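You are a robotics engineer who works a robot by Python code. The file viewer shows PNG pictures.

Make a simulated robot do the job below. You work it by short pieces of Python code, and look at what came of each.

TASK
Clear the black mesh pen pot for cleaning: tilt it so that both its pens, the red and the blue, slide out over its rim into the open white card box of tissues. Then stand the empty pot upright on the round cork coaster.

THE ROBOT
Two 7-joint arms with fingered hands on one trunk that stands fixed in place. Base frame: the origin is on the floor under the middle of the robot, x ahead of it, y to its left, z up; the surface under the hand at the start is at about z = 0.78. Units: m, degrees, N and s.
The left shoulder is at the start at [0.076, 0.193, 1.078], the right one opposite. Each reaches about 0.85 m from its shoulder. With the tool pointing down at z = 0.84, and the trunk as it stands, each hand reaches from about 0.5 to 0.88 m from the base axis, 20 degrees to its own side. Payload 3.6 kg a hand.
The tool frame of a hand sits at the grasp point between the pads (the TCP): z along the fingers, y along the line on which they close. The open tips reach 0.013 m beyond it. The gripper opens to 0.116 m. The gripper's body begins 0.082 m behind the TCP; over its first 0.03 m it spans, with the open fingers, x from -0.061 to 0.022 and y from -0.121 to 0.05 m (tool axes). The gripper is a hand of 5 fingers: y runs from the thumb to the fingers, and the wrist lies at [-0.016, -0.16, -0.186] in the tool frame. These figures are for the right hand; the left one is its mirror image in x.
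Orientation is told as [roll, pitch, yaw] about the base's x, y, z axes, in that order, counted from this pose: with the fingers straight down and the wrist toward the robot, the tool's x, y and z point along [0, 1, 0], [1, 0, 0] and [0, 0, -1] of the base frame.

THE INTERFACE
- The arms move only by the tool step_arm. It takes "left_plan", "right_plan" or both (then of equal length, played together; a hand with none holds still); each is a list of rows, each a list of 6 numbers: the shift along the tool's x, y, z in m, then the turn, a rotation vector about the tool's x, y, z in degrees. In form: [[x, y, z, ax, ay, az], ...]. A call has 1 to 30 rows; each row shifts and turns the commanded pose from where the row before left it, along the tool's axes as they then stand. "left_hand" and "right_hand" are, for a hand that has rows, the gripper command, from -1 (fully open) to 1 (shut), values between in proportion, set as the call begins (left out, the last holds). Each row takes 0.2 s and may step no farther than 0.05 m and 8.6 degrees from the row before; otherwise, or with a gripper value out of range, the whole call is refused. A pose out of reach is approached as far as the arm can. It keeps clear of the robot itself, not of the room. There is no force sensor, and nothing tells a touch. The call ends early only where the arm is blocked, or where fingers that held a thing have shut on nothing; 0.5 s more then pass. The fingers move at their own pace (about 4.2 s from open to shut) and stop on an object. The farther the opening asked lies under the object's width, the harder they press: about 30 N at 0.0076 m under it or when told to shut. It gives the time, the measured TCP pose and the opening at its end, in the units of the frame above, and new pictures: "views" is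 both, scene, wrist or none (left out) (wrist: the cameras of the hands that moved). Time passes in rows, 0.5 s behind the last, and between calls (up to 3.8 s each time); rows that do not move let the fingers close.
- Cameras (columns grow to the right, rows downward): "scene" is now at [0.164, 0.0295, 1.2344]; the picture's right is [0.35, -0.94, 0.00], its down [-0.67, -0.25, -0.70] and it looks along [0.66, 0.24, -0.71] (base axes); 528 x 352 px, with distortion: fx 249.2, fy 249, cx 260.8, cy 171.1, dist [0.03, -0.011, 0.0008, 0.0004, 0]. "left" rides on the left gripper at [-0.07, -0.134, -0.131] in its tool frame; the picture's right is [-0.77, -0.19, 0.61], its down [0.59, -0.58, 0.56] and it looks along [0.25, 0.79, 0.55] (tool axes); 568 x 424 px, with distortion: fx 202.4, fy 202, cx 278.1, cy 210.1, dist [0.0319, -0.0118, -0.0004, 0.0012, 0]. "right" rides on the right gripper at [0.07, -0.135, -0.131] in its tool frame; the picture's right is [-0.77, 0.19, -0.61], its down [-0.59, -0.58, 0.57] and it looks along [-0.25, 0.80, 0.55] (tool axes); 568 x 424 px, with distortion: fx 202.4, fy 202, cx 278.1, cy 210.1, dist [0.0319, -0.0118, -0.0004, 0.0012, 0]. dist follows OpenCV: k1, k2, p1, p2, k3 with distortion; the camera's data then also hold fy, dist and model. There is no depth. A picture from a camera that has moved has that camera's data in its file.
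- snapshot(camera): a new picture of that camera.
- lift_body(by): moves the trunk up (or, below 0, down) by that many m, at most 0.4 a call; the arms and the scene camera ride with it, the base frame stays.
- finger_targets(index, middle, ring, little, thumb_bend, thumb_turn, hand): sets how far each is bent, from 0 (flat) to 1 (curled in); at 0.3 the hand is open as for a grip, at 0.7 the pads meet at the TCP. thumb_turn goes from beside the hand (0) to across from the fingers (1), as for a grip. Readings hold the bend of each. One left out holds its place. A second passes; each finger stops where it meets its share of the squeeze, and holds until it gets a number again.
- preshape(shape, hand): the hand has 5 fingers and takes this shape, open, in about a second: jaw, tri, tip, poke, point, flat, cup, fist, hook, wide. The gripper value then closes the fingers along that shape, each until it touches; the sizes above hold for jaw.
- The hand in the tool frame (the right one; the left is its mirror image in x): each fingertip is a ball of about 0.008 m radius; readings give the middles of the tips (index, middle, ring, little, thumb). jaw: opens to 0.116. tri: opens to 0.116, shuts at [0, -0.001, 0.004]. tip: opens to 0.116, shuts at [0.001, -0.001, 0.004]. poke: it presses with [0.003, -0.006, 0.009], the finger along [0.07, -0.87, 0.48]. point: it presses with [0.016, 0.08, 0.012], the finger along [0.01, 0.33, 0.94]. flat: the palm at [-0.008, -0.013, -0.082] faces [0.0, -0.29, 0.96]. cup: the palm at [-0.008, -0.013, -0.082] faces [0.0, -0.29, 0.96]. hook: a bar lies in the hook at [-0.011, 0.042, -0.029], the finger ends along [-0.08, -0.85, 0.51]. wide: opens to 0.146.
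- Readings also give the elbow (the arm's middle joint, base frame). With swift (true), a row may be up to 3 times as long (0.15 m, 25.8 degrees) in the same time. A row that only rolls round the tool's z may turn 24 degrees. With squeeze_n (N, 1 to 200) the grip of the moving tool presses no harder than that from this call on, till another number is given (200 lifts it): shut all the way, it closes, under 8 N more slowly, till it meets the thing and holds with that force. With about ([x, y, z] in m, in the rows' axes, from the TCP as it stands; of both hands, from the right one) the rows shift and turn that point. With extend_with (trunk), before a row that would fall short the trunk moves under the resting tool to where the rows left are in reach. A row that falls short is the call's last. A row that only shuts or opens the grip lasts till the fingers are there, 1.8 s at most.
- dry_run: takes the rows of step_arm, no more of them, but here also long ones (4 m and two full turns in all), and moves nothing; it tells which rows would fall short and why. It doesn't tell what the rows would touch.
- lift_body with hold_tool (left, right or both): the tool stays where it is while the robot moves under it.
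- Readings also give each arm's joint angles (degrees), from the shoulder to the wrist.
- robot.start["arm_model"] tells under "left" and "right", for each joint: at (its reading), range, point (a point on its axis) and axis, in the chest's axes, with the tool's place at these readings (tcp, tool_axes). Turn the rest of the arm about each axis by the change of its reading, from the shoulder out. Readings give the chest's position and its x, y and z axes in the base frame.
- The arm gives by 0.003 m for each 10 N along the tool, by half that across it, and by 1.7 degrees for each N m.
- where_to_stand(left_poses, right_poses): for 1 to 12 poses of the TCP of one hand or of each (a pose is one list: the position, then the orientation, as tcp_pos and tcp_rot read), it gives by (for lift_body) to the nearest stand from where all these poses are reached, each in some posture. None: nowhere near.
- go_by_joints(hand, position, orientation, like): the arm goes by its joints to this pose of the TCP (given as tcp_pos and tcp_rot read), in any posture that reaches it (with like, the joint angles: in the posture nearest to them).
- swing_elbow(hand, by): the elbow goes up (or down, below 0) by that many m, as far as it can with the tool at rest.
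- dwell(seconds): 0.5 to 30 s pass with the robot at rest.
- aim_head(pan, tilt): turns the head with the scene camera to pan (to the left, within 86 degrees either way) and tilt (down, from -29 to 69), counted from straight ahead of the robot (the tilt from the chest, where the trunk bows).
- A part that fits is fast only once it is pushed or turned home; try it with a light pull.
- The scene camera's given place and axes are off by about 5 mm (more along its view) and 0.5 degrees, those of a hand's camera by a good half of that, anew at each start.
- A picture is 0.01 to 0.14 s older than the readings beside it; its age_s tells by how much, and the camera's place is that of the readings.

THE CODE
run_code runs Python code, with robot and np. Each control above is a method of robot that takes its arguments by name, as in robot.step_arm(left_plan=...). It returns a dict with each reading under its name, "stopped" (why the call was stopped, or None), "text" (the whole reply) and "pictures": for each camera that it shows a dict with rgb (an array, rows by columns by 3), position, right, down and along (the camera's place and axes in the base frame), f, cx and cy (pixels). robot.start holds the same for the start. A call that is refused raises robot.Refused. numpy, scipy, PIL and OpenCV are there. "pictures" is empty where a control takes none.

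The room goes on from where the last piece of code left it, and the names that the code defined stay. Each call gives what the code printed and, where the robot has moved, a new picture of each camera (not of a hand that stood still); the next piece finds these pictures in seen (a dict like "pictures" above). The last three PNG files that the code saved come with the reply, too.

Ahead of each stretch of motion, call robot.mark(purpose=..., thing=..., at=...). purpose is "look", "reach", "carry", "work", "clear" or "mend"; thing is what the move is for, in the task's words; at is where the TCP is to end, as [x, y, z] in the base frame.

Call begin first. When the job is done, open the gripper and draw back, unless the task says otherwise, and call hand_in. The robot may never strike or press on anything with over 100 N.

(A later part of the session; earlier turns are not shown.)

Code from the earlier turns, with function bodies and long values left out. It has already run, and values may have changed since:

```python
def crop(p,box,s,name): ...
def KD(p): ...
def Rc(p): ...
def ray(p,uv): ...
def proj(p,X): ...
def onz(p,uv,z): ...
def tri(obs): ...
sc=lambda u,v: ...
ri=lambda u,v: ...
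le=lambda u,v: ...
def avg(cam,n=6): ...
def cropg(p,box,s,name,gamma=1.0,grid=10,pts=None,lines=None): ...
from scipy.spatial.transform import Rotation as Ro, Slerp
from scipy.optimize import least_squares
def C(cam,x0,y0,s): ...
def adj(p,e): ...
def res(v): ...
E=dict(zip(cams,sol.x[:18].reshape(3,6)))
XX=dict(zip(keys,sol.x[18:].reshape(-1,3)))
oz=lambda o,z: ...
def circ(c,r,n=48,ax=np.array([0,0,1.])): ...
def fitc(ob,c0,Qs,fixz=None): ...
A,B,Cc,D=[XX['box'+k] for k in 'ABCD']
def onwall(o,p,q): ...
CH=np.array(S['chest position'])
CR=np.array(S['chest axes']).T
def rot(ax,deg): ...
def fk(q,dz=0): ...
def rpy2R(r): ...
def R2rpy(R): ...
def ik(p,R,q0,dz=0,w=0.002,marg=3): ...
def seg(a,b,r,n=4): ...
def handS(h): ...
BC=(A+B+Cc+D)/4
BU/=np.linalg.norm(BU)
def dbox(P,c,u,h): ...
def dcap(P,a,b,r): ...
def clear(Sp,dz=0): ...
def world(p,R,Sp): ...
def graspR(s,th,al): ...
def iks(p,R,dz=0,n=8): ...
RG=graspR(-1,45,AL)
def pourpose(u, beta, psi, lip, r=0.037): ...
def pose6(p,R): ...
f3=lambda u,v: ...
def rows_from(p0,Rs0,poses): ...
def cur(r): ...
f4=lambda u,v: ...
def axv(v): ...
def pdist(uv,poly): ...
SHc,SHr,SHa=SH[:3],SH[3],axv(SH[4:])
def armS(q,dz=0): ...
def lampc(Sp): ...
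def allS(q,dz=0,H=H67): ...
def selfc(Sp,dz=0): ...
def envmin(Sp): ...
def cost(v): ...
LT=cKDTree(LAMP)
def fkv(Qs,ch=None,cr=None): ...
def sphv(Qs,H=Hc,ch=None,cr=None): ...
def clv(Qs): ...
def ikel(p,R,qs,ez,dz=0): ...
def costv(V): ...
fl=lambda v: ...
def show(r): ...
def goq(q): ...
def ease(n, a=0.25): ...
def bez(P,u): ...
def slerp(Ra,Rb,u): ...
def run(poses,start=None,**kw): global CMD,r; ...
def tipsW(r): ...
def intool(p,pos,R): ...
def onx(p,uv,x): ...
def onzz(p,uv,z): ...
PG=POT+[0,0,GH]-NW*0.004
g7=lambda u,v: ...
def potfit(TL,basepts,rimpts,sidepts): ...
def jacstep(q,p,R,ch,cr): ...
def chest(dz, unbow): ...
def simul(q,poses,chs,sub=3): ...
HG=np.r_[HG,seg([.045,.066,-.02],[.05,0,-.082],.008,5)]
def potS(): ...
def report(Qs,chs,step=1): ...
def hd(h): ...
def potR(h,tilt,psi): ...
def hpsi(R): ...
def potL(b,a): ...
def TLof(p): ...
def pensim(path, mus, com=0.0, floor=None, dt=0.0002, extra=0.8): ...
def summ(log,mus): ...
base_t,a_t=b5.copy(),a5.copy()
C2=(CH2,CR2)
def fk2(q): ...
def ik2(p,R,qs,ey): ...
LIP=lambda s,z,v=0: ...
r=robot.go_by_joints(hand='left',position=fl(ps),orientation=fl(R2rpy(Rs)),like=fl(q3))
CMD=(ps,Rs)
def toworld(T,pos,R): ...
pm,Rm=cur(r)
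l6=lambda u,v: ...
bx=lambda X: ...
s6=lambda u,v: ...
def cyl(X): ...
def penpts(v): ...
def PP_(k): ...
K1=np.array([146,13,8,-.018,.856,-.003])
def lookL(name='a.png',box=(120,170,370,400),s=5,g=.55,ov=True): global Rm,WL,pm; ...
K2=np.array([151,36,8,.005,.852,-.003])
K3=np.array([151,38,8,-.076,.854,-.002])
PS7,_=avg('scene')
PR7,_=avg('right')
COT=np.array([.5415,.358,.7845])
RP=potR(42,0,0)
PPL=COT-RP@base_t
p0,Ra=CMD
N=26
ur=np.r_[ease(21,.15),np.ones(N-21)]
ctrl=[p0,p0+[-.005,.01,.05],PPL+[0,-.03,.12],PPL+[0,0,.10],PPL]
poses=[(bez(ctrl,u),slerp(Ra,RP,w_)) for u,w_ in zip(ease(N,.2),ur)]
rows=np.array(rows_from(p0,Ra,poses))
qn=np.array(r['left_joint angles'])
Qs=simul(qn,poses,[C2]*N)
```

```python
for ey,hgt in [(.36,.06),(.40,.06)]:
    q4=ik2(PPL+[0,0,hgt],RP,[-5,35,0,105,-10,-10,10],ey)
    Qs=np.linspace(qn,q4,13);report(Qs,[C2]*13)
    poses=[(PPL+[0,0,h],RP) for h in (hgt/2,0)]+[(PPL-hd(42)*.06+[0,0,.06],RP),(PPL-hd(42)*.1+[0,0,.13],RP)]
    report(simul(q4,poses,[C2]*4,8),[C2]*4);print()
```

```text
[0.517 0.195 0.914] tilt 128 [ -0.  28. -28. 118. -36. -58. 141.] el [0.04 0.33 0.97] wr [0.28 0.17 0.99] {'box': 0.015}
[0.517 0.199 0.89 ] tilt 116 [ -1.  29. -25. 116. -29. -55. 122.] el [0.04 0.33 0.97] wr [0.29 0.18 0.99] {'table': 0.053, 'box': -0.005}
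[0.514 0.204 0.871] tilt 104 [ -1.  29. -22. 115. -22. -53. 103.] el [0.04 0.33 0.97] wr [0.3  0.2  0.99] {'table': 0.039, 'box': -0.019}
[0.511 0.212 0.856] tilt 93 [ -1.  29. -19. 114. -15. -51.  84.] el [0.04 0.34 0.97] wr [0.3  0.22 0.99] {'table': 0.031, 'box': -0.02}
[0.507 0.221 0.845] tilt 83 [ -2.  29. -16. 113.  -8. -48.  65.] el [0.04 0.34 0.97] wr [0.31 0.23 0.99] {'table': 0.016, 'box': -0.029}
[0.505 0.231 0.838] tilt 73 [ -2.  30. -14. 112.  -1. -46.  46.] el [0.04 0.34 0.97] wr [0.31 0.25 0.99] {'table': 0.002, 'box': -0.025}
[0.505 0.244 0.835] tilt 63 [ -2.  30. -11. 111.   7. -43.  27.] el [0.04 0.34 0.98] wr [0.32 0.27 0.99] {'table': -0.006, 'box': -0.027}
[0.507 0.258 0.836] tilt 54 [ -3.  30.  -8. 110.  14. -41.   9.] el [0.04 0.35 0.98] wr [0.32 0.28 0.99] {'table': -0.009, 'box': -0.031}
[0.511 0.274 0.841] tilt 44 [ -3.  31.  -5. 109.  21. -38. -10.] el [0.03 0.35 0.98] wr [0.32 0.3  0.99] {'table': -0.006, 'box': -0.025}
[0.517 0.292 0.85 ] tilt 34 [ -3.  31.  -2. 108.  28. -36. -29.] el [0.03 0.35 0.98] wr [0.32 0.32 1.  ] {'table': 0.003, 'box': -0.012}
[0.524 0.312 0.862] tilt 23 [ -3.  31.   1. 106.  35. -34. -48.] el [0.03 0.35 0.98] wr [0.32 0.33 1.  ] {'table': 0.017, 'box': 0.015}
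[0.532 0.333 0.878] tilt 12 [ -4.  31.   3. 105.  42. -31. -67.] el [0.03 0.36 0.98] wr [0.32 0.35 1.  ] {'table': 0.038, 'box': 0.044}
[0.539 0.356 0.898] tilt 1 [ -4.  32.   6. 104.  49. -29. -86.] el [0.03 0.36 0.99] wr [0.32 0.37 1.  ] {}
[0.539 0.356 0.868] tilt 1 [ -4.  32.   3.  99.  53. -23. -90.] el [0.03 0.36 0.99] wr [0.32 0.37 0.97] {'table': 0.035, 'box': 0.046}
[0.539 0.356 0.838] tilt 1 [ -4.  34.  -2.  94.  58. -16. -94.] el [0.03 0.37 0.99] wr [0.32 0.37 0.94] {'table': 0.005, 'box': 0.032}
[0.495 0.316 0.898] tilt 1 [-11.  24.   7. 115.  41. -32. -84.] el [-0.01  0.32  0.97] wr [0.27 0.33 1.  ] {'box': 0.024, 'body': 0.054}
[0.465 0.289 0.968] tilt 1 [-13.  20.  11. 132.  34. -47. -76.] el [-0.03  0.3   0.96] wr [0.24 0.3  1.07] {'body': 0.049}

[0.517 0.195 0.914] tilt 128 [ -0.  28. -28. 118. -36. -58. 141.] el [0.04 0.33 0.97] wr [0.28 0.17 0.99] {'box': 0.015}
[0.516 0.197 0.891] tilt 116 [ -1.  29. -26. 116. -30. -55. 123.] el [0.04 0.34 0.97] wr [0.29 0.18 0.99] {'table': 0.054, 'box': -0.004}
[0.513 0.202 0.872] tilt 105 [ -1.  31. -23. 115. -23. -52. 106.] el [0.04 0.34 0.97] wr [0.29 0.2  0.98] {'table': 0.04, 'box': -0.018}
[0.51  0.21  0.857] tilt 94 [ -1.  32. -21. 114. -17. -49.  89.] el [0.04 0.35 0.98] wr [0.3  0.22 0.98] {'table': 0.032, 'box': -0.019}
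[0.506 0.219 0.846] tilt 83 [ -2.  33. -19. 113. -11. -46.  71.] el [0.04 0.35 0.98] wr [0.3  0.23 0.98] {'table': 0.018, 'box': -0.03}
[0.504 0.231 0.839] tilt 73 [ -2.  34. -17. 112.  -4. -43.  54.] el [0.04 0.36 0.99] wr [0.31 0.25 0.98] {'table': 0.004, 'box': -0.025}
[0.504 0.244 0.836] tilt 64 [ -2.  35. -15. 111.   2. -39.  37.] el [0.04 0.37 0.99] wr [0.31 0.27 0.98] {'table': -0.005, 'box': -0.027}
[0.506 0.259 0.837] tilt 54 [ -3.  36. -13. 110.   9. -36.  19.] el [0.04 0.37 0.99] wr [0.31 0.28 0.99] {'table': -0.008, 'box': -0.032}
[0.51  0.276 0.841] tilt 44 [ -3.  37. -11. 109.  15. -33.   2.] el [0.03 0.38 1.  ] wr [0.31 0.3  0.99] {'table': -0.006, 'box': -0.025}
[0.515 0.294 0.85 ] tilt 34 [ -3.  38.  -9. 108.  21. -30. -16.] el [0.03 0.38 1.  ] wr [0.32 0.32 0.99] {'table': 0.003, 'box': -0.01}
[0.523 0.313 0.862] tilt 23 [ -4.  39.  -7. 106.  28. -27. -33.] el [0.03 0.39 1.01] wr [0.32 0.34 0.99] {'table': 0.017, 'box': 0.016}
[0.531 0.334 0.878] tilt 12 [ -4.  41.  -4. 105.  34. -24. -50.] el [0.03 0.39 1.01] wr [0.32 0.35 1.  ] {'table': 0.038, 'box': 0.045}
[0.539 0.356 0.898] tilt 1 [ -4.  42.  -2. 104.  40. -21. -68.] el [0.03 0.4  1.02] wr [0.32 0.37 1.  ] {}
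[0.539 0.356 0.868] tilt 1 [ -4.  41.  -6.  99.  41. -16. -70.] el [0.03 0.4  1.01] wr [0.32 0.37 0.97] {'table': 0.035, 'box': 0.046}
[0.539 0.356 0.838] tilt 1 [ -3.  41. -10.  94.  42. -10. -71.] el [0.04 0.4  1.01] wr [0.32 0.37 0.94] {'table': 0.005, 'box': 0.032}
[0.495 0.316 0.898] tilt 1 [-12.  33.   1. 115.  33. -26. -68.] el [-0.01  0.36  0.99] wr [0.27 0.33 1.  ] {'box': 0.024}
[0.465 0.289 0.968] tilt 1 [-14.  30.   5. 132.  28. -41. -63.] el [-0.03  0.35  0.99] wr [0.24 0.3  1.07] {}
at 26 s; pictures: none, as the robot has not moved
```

```python
qq=np.array([34.1,54.4,-17.3,93.6,29.5,-32.8,-36.4]);print('model check',simul(qq,[(PG,RG)],[(CH,CR)],20).round(1))
def mk(v,N=26):
    RPv=potR(v[6],0,0);PPv=COT-RPv@base_t
    ur=np.r_[ease(N-4,.12),np.ones(4)]
    ctrl=[p0,p0+[-.005,.01,.05],PPv+[0,-.03,.12]+v[3:6],PPv+[0,0,.10],PPv]
    return [(bez(ctrl,u),Ro.from_rotvec(np.sin(np.pi*w_)*v[:3],degrees=True).as_matrix()@slerp(Ra,RPv,w_)) for u,w_ in zip(ease(N,.2),ur)]
HP=np.r_[HG,potS()]
def evalp(poses):
    Qs=simul(qn,poses,[C2]*len(poses),1);P,rr,p,R,J=sphv(Qs,HP,*C2);F=P.reshape(-1,3);m=lambda d:(d.reshape(len(Qs),-1)-rr).min(1)
    rows=np.array(rows_from(p0,Ra,poses))
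    return m(LT.query(F)[0]).min(),m(dbox(F,np.r_[BC[:2],.809],BU,[.088,.043,.029]))[3:].min(),m(dcap(F,[.68,.086,.8],[.68,.086,.96],.045)).min(),np.linalg.norm(rows[:,3:],axis=1).sum(),Qs
for dv in [(0,0,0),(15,0,0),(-15,0,0),(0,15,0),(0,-15,0),(0,0,15),(0,0,-15),(0,15,15),(0,25,0),(0,0,25),(0,25,25)]:
    for th in (42,50):
        o=evalp(mk(np.r_[dv,0,0,0,th].astype(float)));print(dv,th,np.round(o[:4],3),o[4][-1].round(),o[4][:,5].min().round())
```

```text
model check [[ 48.3  59.  -33.5  69.3  53.9 -16.7 -52.2]]
(0, 0, 0) 42 [  0.006   0.032   0.083 153.518] [ 18.  69. -58.  95. -63. -27.  67.] -59.0
(0, 0, 0) 50 [  0.012   0.017   0.083 150.505] [ 22.  68. -62.  98. -48. -38.  56.] -61.0
(15, 0, 0) 42 [  0.005   0.032   0.083 154.088] [ 18.  69. -57.  95. -63. -27.  67.] -62.0
(15, 0, 0) 50 [  0.014   0.017   0.083 151.08 ] [ 21.  68. -61.  98. -48. -38.  55.] -66.0
(-15, 0, 0) 42 [  0.008   0.031   0.083 154.088] [ 18.  69. -57.  95. -63. -27.  67.] -58.0
(-15, 0, 0) 50 [  0.01    0.017   0.083 151.08 ] [ 22.  68. -62.  98. -48. -38.  56.] -58.0
(0, 15, 0) 42 [ -0.004   0.032   0.083 157.055] [ 12.  65. -46.  95. -62. -22.  60.] -67.0
(0, 15, 0) 50 [  0.      0.017   0.083 154.079] [ 17.  66. -55.  98. -47. -35.  51.] -70.0
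(0, -15, 0) 42 [  0.019   0.031   0.083 157.055] [ 16.  68. -54.  95. -63. -25.  65.] -57.0
(0, -15, 0) 50 [  0.021   0.017   0.083 154.079] [ 20.  67. -59.  98. -47. -36.  53.] -57.0
(0, 0, 15) 42 [  0.011   0.032   0.083 156.575] [ 17.  68. -55.  95. -63. -26.  66.] -71.0
(0, 0, 15) 50 [  0.018   0.017   0.083 153.66 ] [ 20.  67. -59.  98. -48. -37.  54.] -76.0
(0, 0, -15) 42 [  0.008   0.032   0.083 156.575] [ 17.  69. -56.  95. -63. -26.  66.] -57.0
(0, 0, -15) 50 [  0.004   0.017   0.083 153.66 ] [ 22.  68. -63.  98. -48. -38.  56.] -58.0
(0, 15, 15) 42 [  0.007   0.032   0.083 160.136] [ 11.  64. -44.  95. -61. -21.  58.] -81.0
(0, 15, 15) 50 [  0.016   0.017   0.083 157.397] [ 16.  65. -53.  98. -47. -34.  50.] -86.0
(0, 25, 0) 42 [ -0.007   0.032   0.083 163.072] [  4.  58. -32.  94. -52. -13.  42.] -73.0
(0, 25, 0) 50 [ -0.003   0.017   0.083 160.161] [ 11.  62. -45.  98. -45. -30.  43.] -76.0
(0, 0, 25) 42 [  0.016   0.032   0.083 161.921] [ 15.  67. -52.  95. -63. -25.  64.] -81.0
(0, 0, 25) 50 [  0.023   0.017   0.083 159.162] [ 18.  66. -56.  98. -47. -35.  52.] -86.0
(0, 25, 25) 42 [  0.014   0.032   0.083 171.168] [  4.  58. -32.  94. -52. -13.  41.] -98.0
(0, 25, 25) 50 [  0.022   0.017   0.083 168.775] [ 11.  61. -44.  98. -45. -30.  42.] -102.0
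at 26 s; pictures: none, as the robot has not moved
```

```python
pm5=np.array([.525,.255,.968]);Rm5=slerp(Ra,RP,.45)
q5=ik2(pm5,Rm5,[-2,29,-12,120,0,-60,50],.335);print(q5.round())
Qs=np.linspace(qn,q5,9);report(Qs,[C2]*9)
N=17;ur=np.r_[ease(13,.2),np.ones(N-13)]
ctrl=[pm5,PPL+[0,-.02,.115],PPL+[0,0,.08],PPL+[0,0,.025],PPL+[0,0,.0005]]
down=[(bez(ctrl,u),slerp(Rm5,RP,w_)) for u,w_ in zip(ease(N,.2),ur)]
rows=np.array(rows_from(pm5,Rm5,down));print(np.linalg.norm(rows[:,3:],axis=1).max(),np.linalg.norm(rows[:,:3],axis=1).round(3))
report(simul(q5,down,[C2]*N),[C2]*N)
```

```text
[ -5.  27.  -5. 123. -11. -38.  48.]
[0.517 0.195 0.914] tilt 128 [ -0.  28. -28. 118. -36. -58. 141.] el [0.04 0.33 0.97] wr [0.28 0.17 0.99] {'box': 0.015}
[0.519 0.198 0.916] tilt 122 [ -1.  28. -25. 118. -33. -55. 129.] el [0.04 0.33 0.97] wr [0.29 0.18 1.  ] {'box': 0.018}
[0.521 0.202 0.919] tilt 117 [ -2.  28. -22. 119. -30. -53. 118.] el [0.04 0.33 0.97] wr [0.29 0.19 1.  ] {'box': 0.023, 'body': 0.059}
[0.522 0.208 0.924] tilt 111 [ -2.  28. -19. 120. -26. -50. 106.] el [0.04 0.33 0.97] wr [0.29 0.2  1.01] {'box': 0.031, 'body': 0.059}
[0.523 0.215 0.93 ] tilt 104 [ -3.  28. -17. 120. -23. -48.  94.] el [0.03 0.33 0.97] wr [0.29 0.21 1.01] {'box': 0.04, 'body': 0.059}
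[0.524 0.223 0.937] tilt 98 [ -4.  28. -14. 121. -20. -45.  83.] el [0.03 0.33 0.97] wr [0.29 0.22 1.02] {'box': 0.052, 'body': 0.059}
[0.525 0.232 0.946] tilt 91 [ -4.  28. -11. 122. -17. -43.  71.] el [0.03 0.33 0.97] wr [0.29 0.24 1.03] {'body': 0.059}
[0.525 0.243 0.956] tilt 84 [ -5.  28.  -8. 123. -14. -40.  60.] el [0.02 0.33 0.97] wr [0.29 0.25 1.03] {'body': 0.059}
[0.525 0.255 0.968] tilt 77 [ -5.  27.  -5. 123. -11. -38.  48.] el [0.02 0.33 0.97] wr [0.29 0.26 1.04] {'body': 0.059}
8.07097810625532 [0.004 0.01  0.016 0.019 0.016 0.015 0.013 0.013 0.012 0.012 0.012 0.012 0.011 0.01  0.006 0.003 0.001]
[0.526 0.258 0.967] tilt 75 [ -5.  29.  -5. 123. -10. -37.  48.] el [0.02 0.34 0.97] wr [0.29 0.26 1.04] {}
[0.527 0.268 0.965] tilt 71 [ -5.  32.  -6. 122. -10. -35.  46.] el [0.02 0.36 0.98] wr [0.29 0.27 1.04] {}
[0.53  0.283 0.961] tilt 64 [ -5.  38.  -7. 120.  -9. -32.  44.] el [0.02 0.38 1.  ] wr [0.3  0.29 1.04] {}
[0.533 0.3   0.954] tilt 57 [ -5.  43.  -8. 117.  -9. -29.  41.] el [0.03 0.4  1.02] wr [0.3  0.31 1.03] {}
[0.535 0.314 0.946] tilt 50 [ -5.  47.  -9. 115. -10. -25.  38.] el [0.03 0.42 1.03] wr [0.3  0.33 1.03] {}
[0.536 0.326 0.938] tilt 43 [ -4.  51. -11. 112. -11. -22.  36.] el [0.03 0.43 1.05] wr [0.31 0.34 1.02] {}
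[0.537 0.335 0.928] tilt 35 [ -4.  53. -13. 110. -13. -20.  33.] el [0.04 0.44 1.06] wr [0.31 0.35 1.02] {}
[0.538 0.342 0.917] tilt 28 [ -3.  55. -15. 108. -16. -17.  30.] el [0.04 0.45 1.07] wr [0.31 0.36 1.01] {}
[0.539 0.347 0.905] tilt 20 [ -2.  57. -18. 106. -19. -16.  26.] el [0.05 0.45 1.07] wr [0.31 0.36 1.  ] {'box': 0.057}
[0.539 0.351 0.894] tilt 13 [ -1.  58. -21. 104. -22. -15.  23.] el [0.05 0.45 1.08] wr [0.31 0.37 0.99] {'table': 0.053, 'box': 0.05}
[0.539 0.353 0.882] tilt 6 [  1.  59. -24. 102. -25. -14.  19.] el [0.06 0.45 1.08] wr [0.32 0.37 0.98] {'table': 0.045, 'box': 0.047}
[0.539 0.355 0.871] tilt 2 [  1.  59. -25. 100. -27. -13.  17.] el [0.06 0.45 1.08] wr [0.32 0.37 0.98] {'table': 0.036, 'box': 0.045}
[0.539 0.356 0.86 ] tilt 1 [  1.  57. -25.  98. -29. -12.  16.] el [0.06 0.45 1.07] wr [0.32 0.37 0.96] {'table': 0.026, 'box': 0.043}
[0.539 0.356 0.85 ] tilt 1 [  1.  55. -24.  96. -31. -10.  16.] el [0.06 0.44 1.06] wr [0.32 0.37 0.95] {'table': 0.016, 'box': 0.04}
[0.539 0.356 0.843] tilt 1 [  1.  54. -24.  95. -32.  -9.  16.] el [0.06 0.44 1.06] wr [0.32 0.37 0.95] {'table': 0.01, 'box': 0.036}
[0.539 0.356 0.84 ] tilt 1 [  1.  53. -24.  94. -32.  -9.  15.] el [0.06 0.43 1.05] wr [0.32 0.37 0.94] {'table': 0.006, 'box': 0.033}
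[0.539 0.356 0.839] tilt 1 [  1.  53. -24.  94. -32.  -9.  15.] el [0.06 0.43 1.05] wr [0.32 0.37 0.94] {'table': 0.005, 'box': 0.032}
at 26 s; pictures: none, as the robot has not moved
```

```python
robot.mark(purpose="carry",thing="empty pen pot onto the round cork coaster",at=fl(PPL))
r=robot.go_by_joints(hand='left',position=fl(pm5),orientation=fl(R2rpy(Rm5)),like=fl(q5));show(r);CMD=(pm5,Rm5)
lookL('a.png',box=(0,120,420,424),s=3,g=.5,ov=True)
Qs=simul(np.array(r['left_joint angles']),down,[C2]*N);P,rr,_,_,_=sphv(Qs,HP,*C2);lc=(LT.query(P.reshape(-1,3))[0].reshape(N,-1)-rr).min();print('lamp',lc)
if r['stopped'] is None and lc>.04 and abs(r['left_finger_gap']-.0873)<.001:
    run(down)
    lookL('b.png',box=(180,130,440,360),s=5,g=.6,ov=True)
    PS8,_=avg('scene');cropg(PS8,(250,160,395,290),8,'c.png',.7)
```

```text
{'stopped': None, 'time': 27.8, 'left_tcp_pos': [0.5266, 0.2555, 0.9664], 'left_tcp_rot': [-12.9, -30.2, 12.9], 'left_finger_gap': 0.0873, 'left_bend': [0.45, 0.47, 0.48, 0.3, 0.38, 0.97], 'left_joint angles': [-5.3, 28.7, -6.1, 123.0, -11.6, -37.5, 50.3], 'left_elbow': [0.0211, 0.3406, 0.9732], 'chest position': [0.0164, -0.0001, 1.2528]}
lamp 0.0830981827389432
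{'stopped': None, 'time': 31.4, 'left_tcp_pos': [0.5392, 0.3574, 0.8394], 'left_tcp_rot': [61.4, 0.4, -48.2], 'left_finger_gap': 0.0873, 'left_bend': [0.45, 0.47, 0.48, 0.3, 0.38, 0.97], 'left_joint angles': [0.7, 52.4, -22.9, 93.6, -32.3, -7.7, 15.1], 'left_elbow': [0.0561, 0.4321, 1.0505], 'chest position': [0.0163, -0.0001, 1.2527]}
err [-0.0001  0.0014  0.0008] [-0.136  -0.1815 -0.2151]
at 31 s; pictures: scene, left, a.png, b.png, c.png
```

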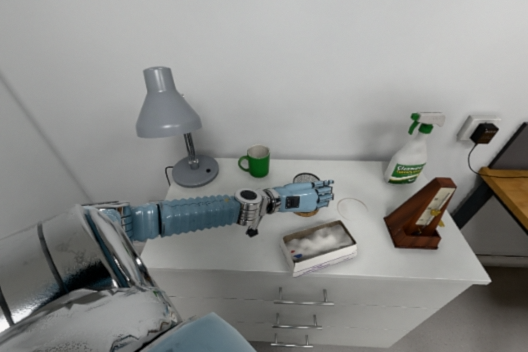

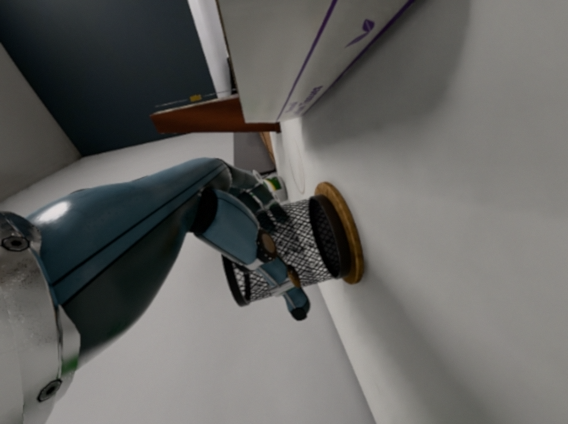

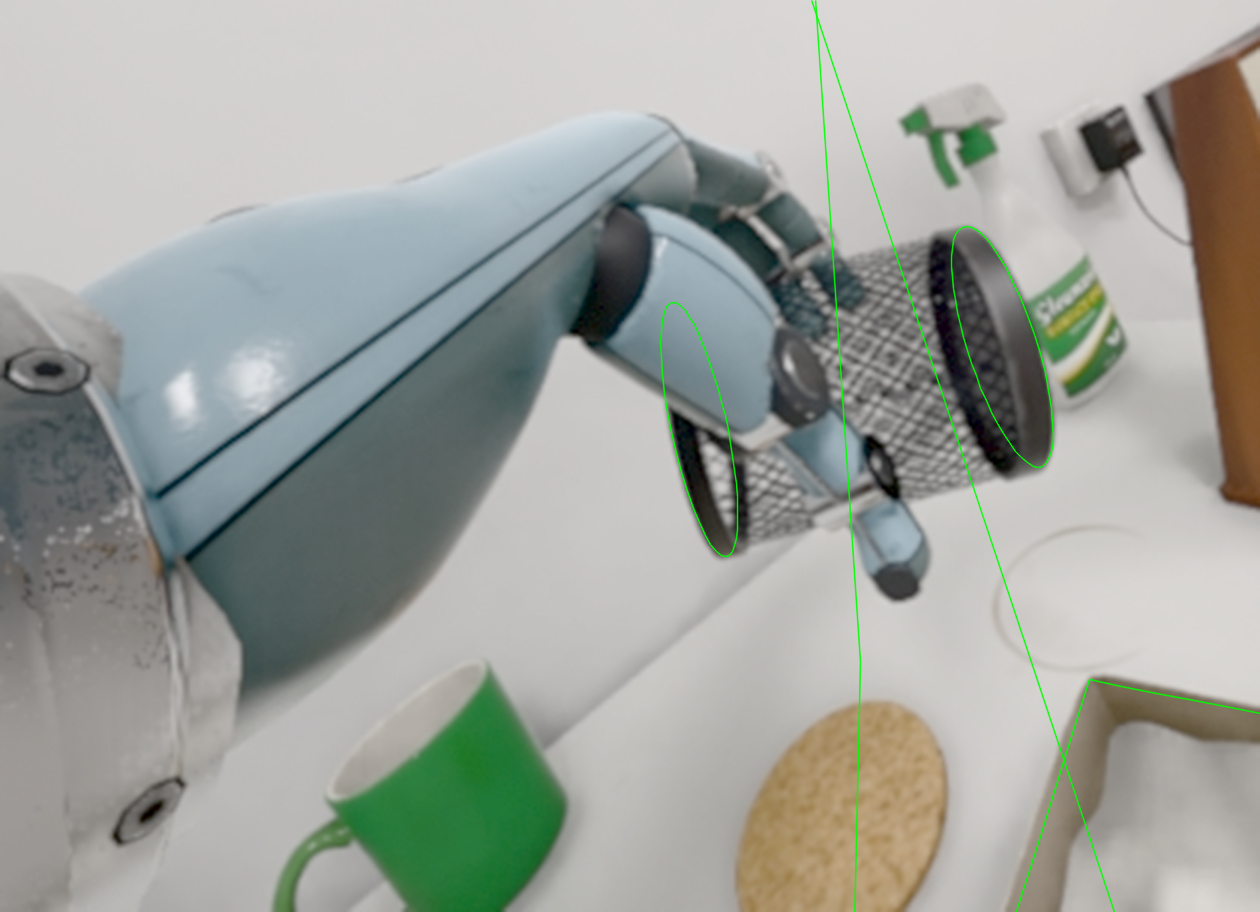

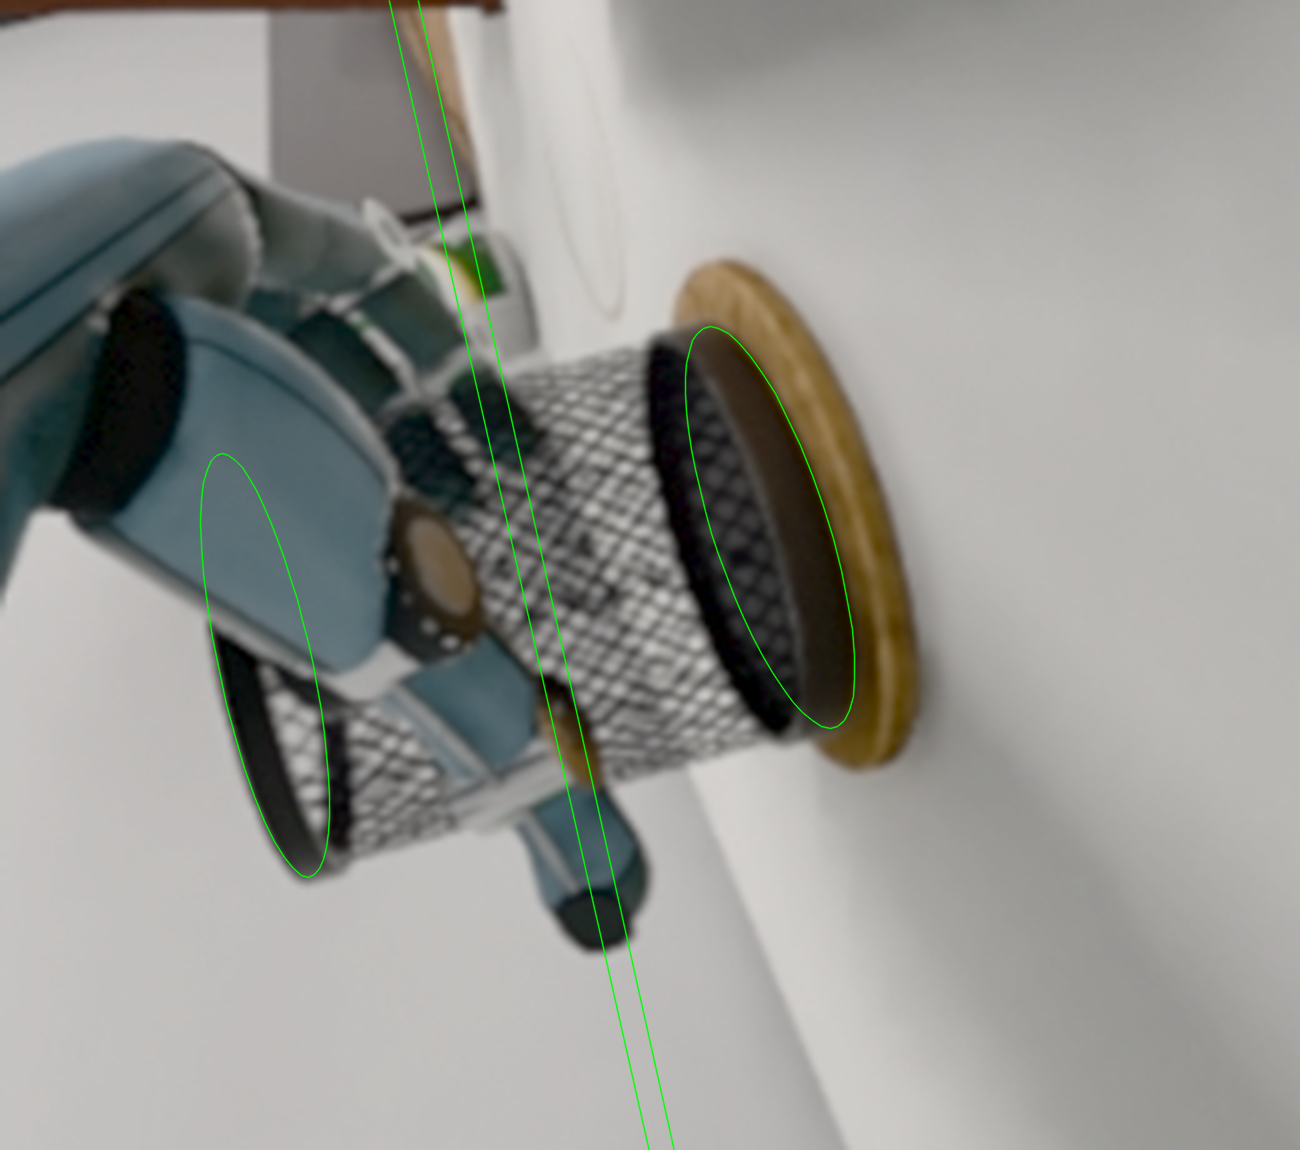

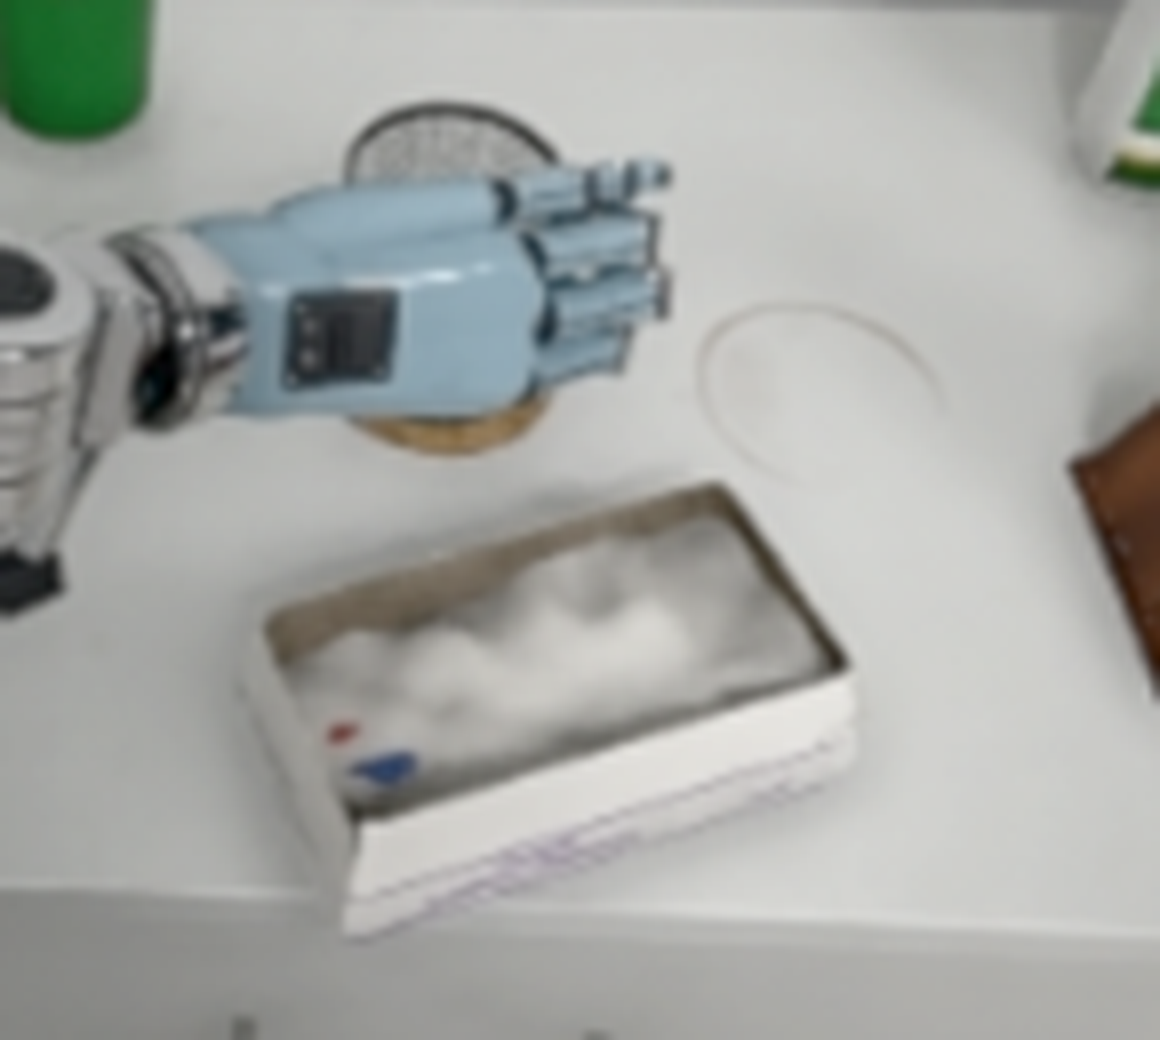

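```python
g5=lambda u,v:np.array([180+u/5-.5,130+v/5-.5])
top=[g5(*x) for x in [(676,305),(690,272),(715,260),(790,360),(845,480),(880,600),(888,690),(875,755),(850,768),(822,748)]]
bot=[g5(*x) for x in [(765,282),(825,370),(880,490),(912,620),(918,700),(905,752)]]
def f(v):
    a_=proj(WL,circ(v[:3],.05,300));b_=proj(WL,circ(v[:3]-[0,0,v[3]],.05,300));return [pdist(u,a_) for u in top]+[pdist(u,b_) for u in bot]
s=least_squares(f,np.r_[COT,.004],x_scale=.001);print('coaster',s.x,s.fun.round(1));print('pot base',pm+Rm@base_t,Rm@a_t)
away=hd(42)
ctrl=[CMD[0],CMD[0]-away*.035+[0,0,.03],CMD[0]-away*.085+[0,0,.065],CMD[0]-away*.115+[0,0,.13]]
back=[(bez(ctrl,u),RP) for u in ease(8,.3)]
HG0=HG;HG=np.r_[handS(.067),seg([.045,.066,-.02],[.05,0,-.082],.008,5)]
Qs=simul(np.array(r['left_joint angles']),back,[C2]*8,6);report(Qs,[C2]*8)
```

```text
coaster [0.5417 0.3572 0.785  0.0044] [0.1 0.  1.1 0.9 0.2 0.4 0.  0.5 0.4 0.7 0.8 1.  0.1 0.3 0.7 0.8]
pot base [0.5416 0.3593 0.7858] [-0.0032  0.0024  1.    ]
[0.536 0.353 0.842] tilt 1 [  0.  53. -24.  96. -32. -10.  15.] el [0.05 0.44 1.05] wr [0.31 0.37 0.95] {'table': 0.008, 'box': 0.033}
[0.527 0.345 0.852] tilt 1 [ -1.  55. -24. 100. -31. -13.  15.] el [0.05 0.44 1.06] wr [0.31 0.36 0.96] {'table': 0.019, 'box': 0.033}
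[0.511 0.331 0.87 ] tilt 1 [ -3.  58. -25. 107. -29. -18.  15.] el [0.04 0.45 1.07] wr [0.29 0.34 0.98] {'table': 0.037, 'box': 0.036}
[0.495 0.316 0.89 ] tilt 1 [ -5.  61. -25. 114. -27. -23.  15.] el [0.03 0.46 1.09] wr [0.27 0.33 1.  ] {'table': 0.057, 'box': 0.023}
[0.479 0.302 0.914] tilt 1 [ -6.  65. -25. 122. -25. -28.  14.] el [0.03 0.47 1.1 ] wr [0.26 0.32 1.02] {'box': 0.023}
[0.465 0.289 0.942] tilt 1 [ -8.  68. -25. 129. -22. -34.  13.] el [0.03 0.48 1.12] wr [0.24 0.3  1.05] {'box': 0.05}
[0.456 0.281 0.962] tilt 1 [ -8.  71. -24. 134. -20. -37.  13.] el [0.03 0.48 1.14] wr [0.23 0.3  1.07] {}
[0.454 0.279 0.969] tilt 1 [ -8.  72. -23. 135. -19. -38.  13.] el [0.03 0.49 1.14] wr [0.23 0.29 1.07] {}
at 31 s; pictures: none, as the robot has not moved
```

```python
ctrl=[CMD[0],CMD[0]-away*.035+[0,0,.04],CMD[0]-away*.08+[0,0,.085],CMD[0]-away*.11+[0,0,.135]]
back=[(bez(ctrl,u),RP) for u in ease(7,.3)]
robot.mark(purpose="clear",thing="empty pen pot",at=fl(back[-1][0]))
r=robot.finger_targets(hand='left',index=.3,middle=.3,ring=.3,thumb_bend=.3);show(r);print(r['left_fingertips'])
if max(r['left_bend'][:5])<.35:
    run(back,left_hand=-1)
    lookL('a.png',box=(200,0,568,424),s=3,g=.7,ov=False)
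    PS9,_=avg('scene');QS9=adj(PS9,E['scene'])
    cropg(QS9,(120,50,480,300),4,'b.png',.8,lines=[np.array([A,B,Cc,D,A]),circ(SHc,SHr,60,SHa)],pts=np.array([XX['met_bl'],XX['met_fl'],XX['mettop2']]))
```

```text
{'stopped': None, 'time': 32.6, 'left_tcp_pos': [0.5391, 0.3576, 0.8389], 'left_tcp_rot': [61.2, 0.4, -48.1], 'left_finger_gap': 0.1219, 'left_bend': [0.34, 0.3, 0.34, 0.3, 0.37, 0.98], 'left_joint angles': [0.7, 52.4, -23.0, 93.5, -32.2, -7.7, 15.1], 'left_elbow': [0.0561, 0.4321, 1.0505], 'chest position': [0.0164, -0.0001, 1.2527]}
[[-0.0076, 0.0597, 0.0044], [0.0098, 0.0661, 0.0032], [0.0286, 0.0605, 0.0004], [0.0447, 0.0665, -0.0207], [0.001, -0.0756, 0.0002]]
at 33 s; pictures: scene, left
```

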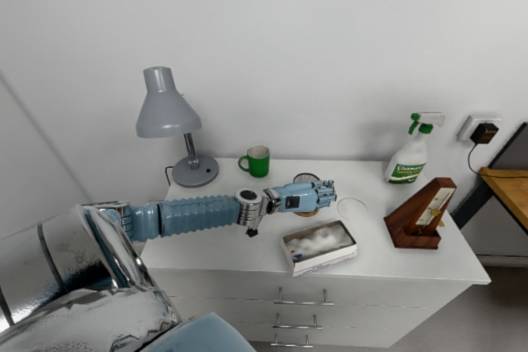

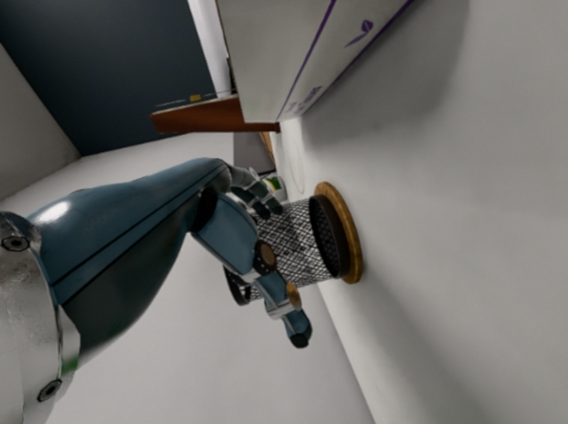

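```python
robot.mark(purpose="clear",thing="empty pen pot",at=fl(back[-1][0]))
run(back,left_hand=-1)
lookL('a.png',box=(200,0,568,424),s=3,g=.7,ov=False)
PS9,_=avg('scene');QS9=adj(PS9,E['scene'])
cropg(QS9,(120,50,480,300),4,'b.png',.8,lines=[np.array([A,B,Cc,D,A]),circ(SHc,SHr,60,SHa)],pts=np.array([XX['met_bl'],XX['met_fl'],XX['mettop2']]))
```

```text
{'stopped': None, 'time': 34.5, 'left_tcp_pos': [0.4567, 0.2833, 0.9732], 'left_tcp_rot': [61.2, 0.5, -48.1], 'left_finger_gap': 0.1161, 'left_bend': [0.3, 0.3, 0.3, 0.3, 0.3, 0.98], 'left_joint angles': [-7.6, 73.9, -23.7, 134.9, -19.3, -37.9, 15.7], 'left_elbow': [0.0302, 0.4886, 1.151], 'chest position': [0.0152, 0.0012, 1.2499]}
err [-0.0009  0.0009 -0.0004] [-0.1952  0.0339 -0.1132]
at 34 s; pictures: scene, left, a.png, b.png
```

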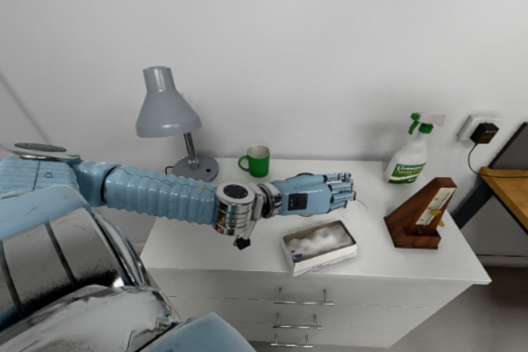

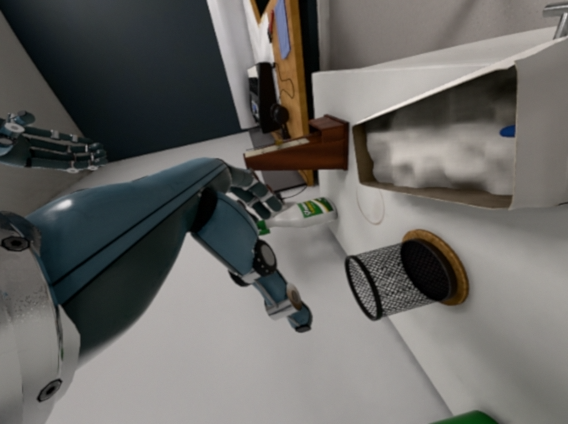

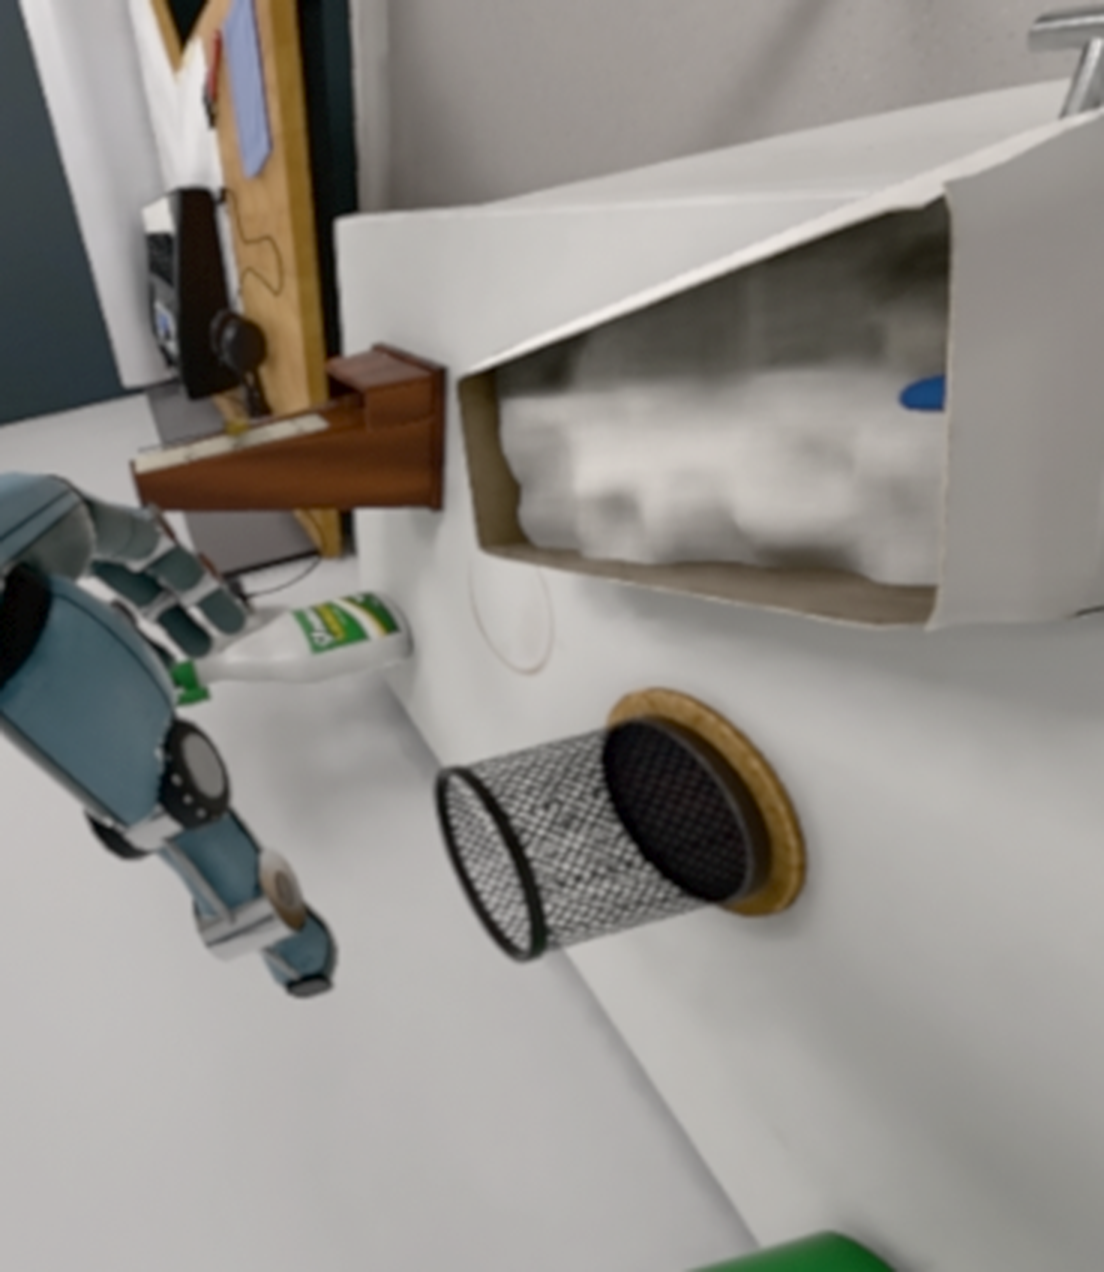

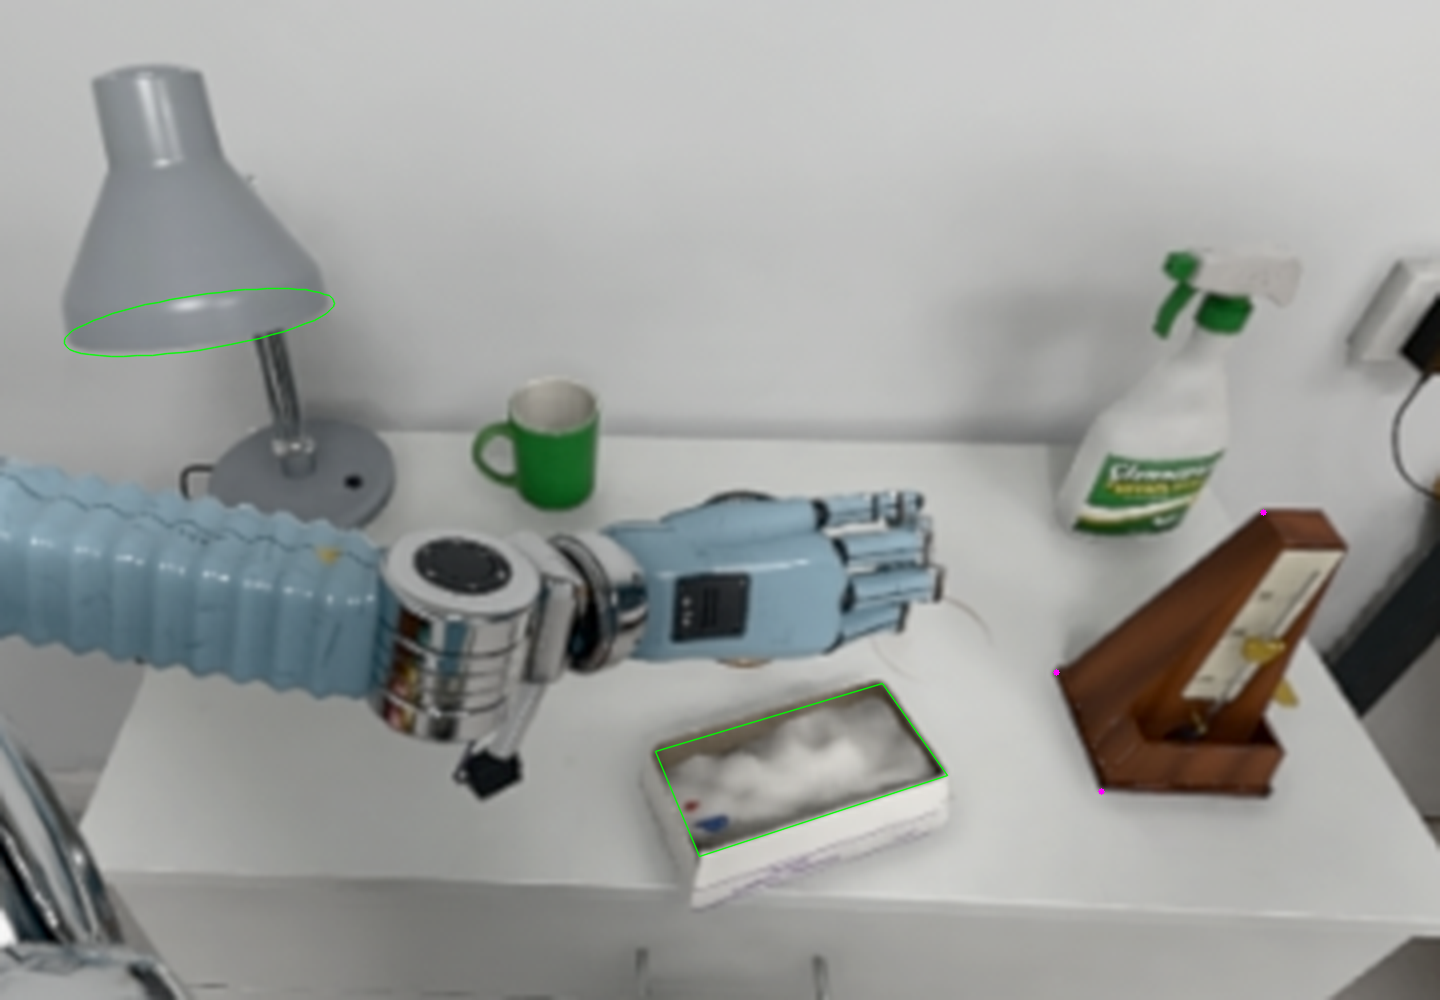

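Request:
hand_in()

```text
Handed in.
```

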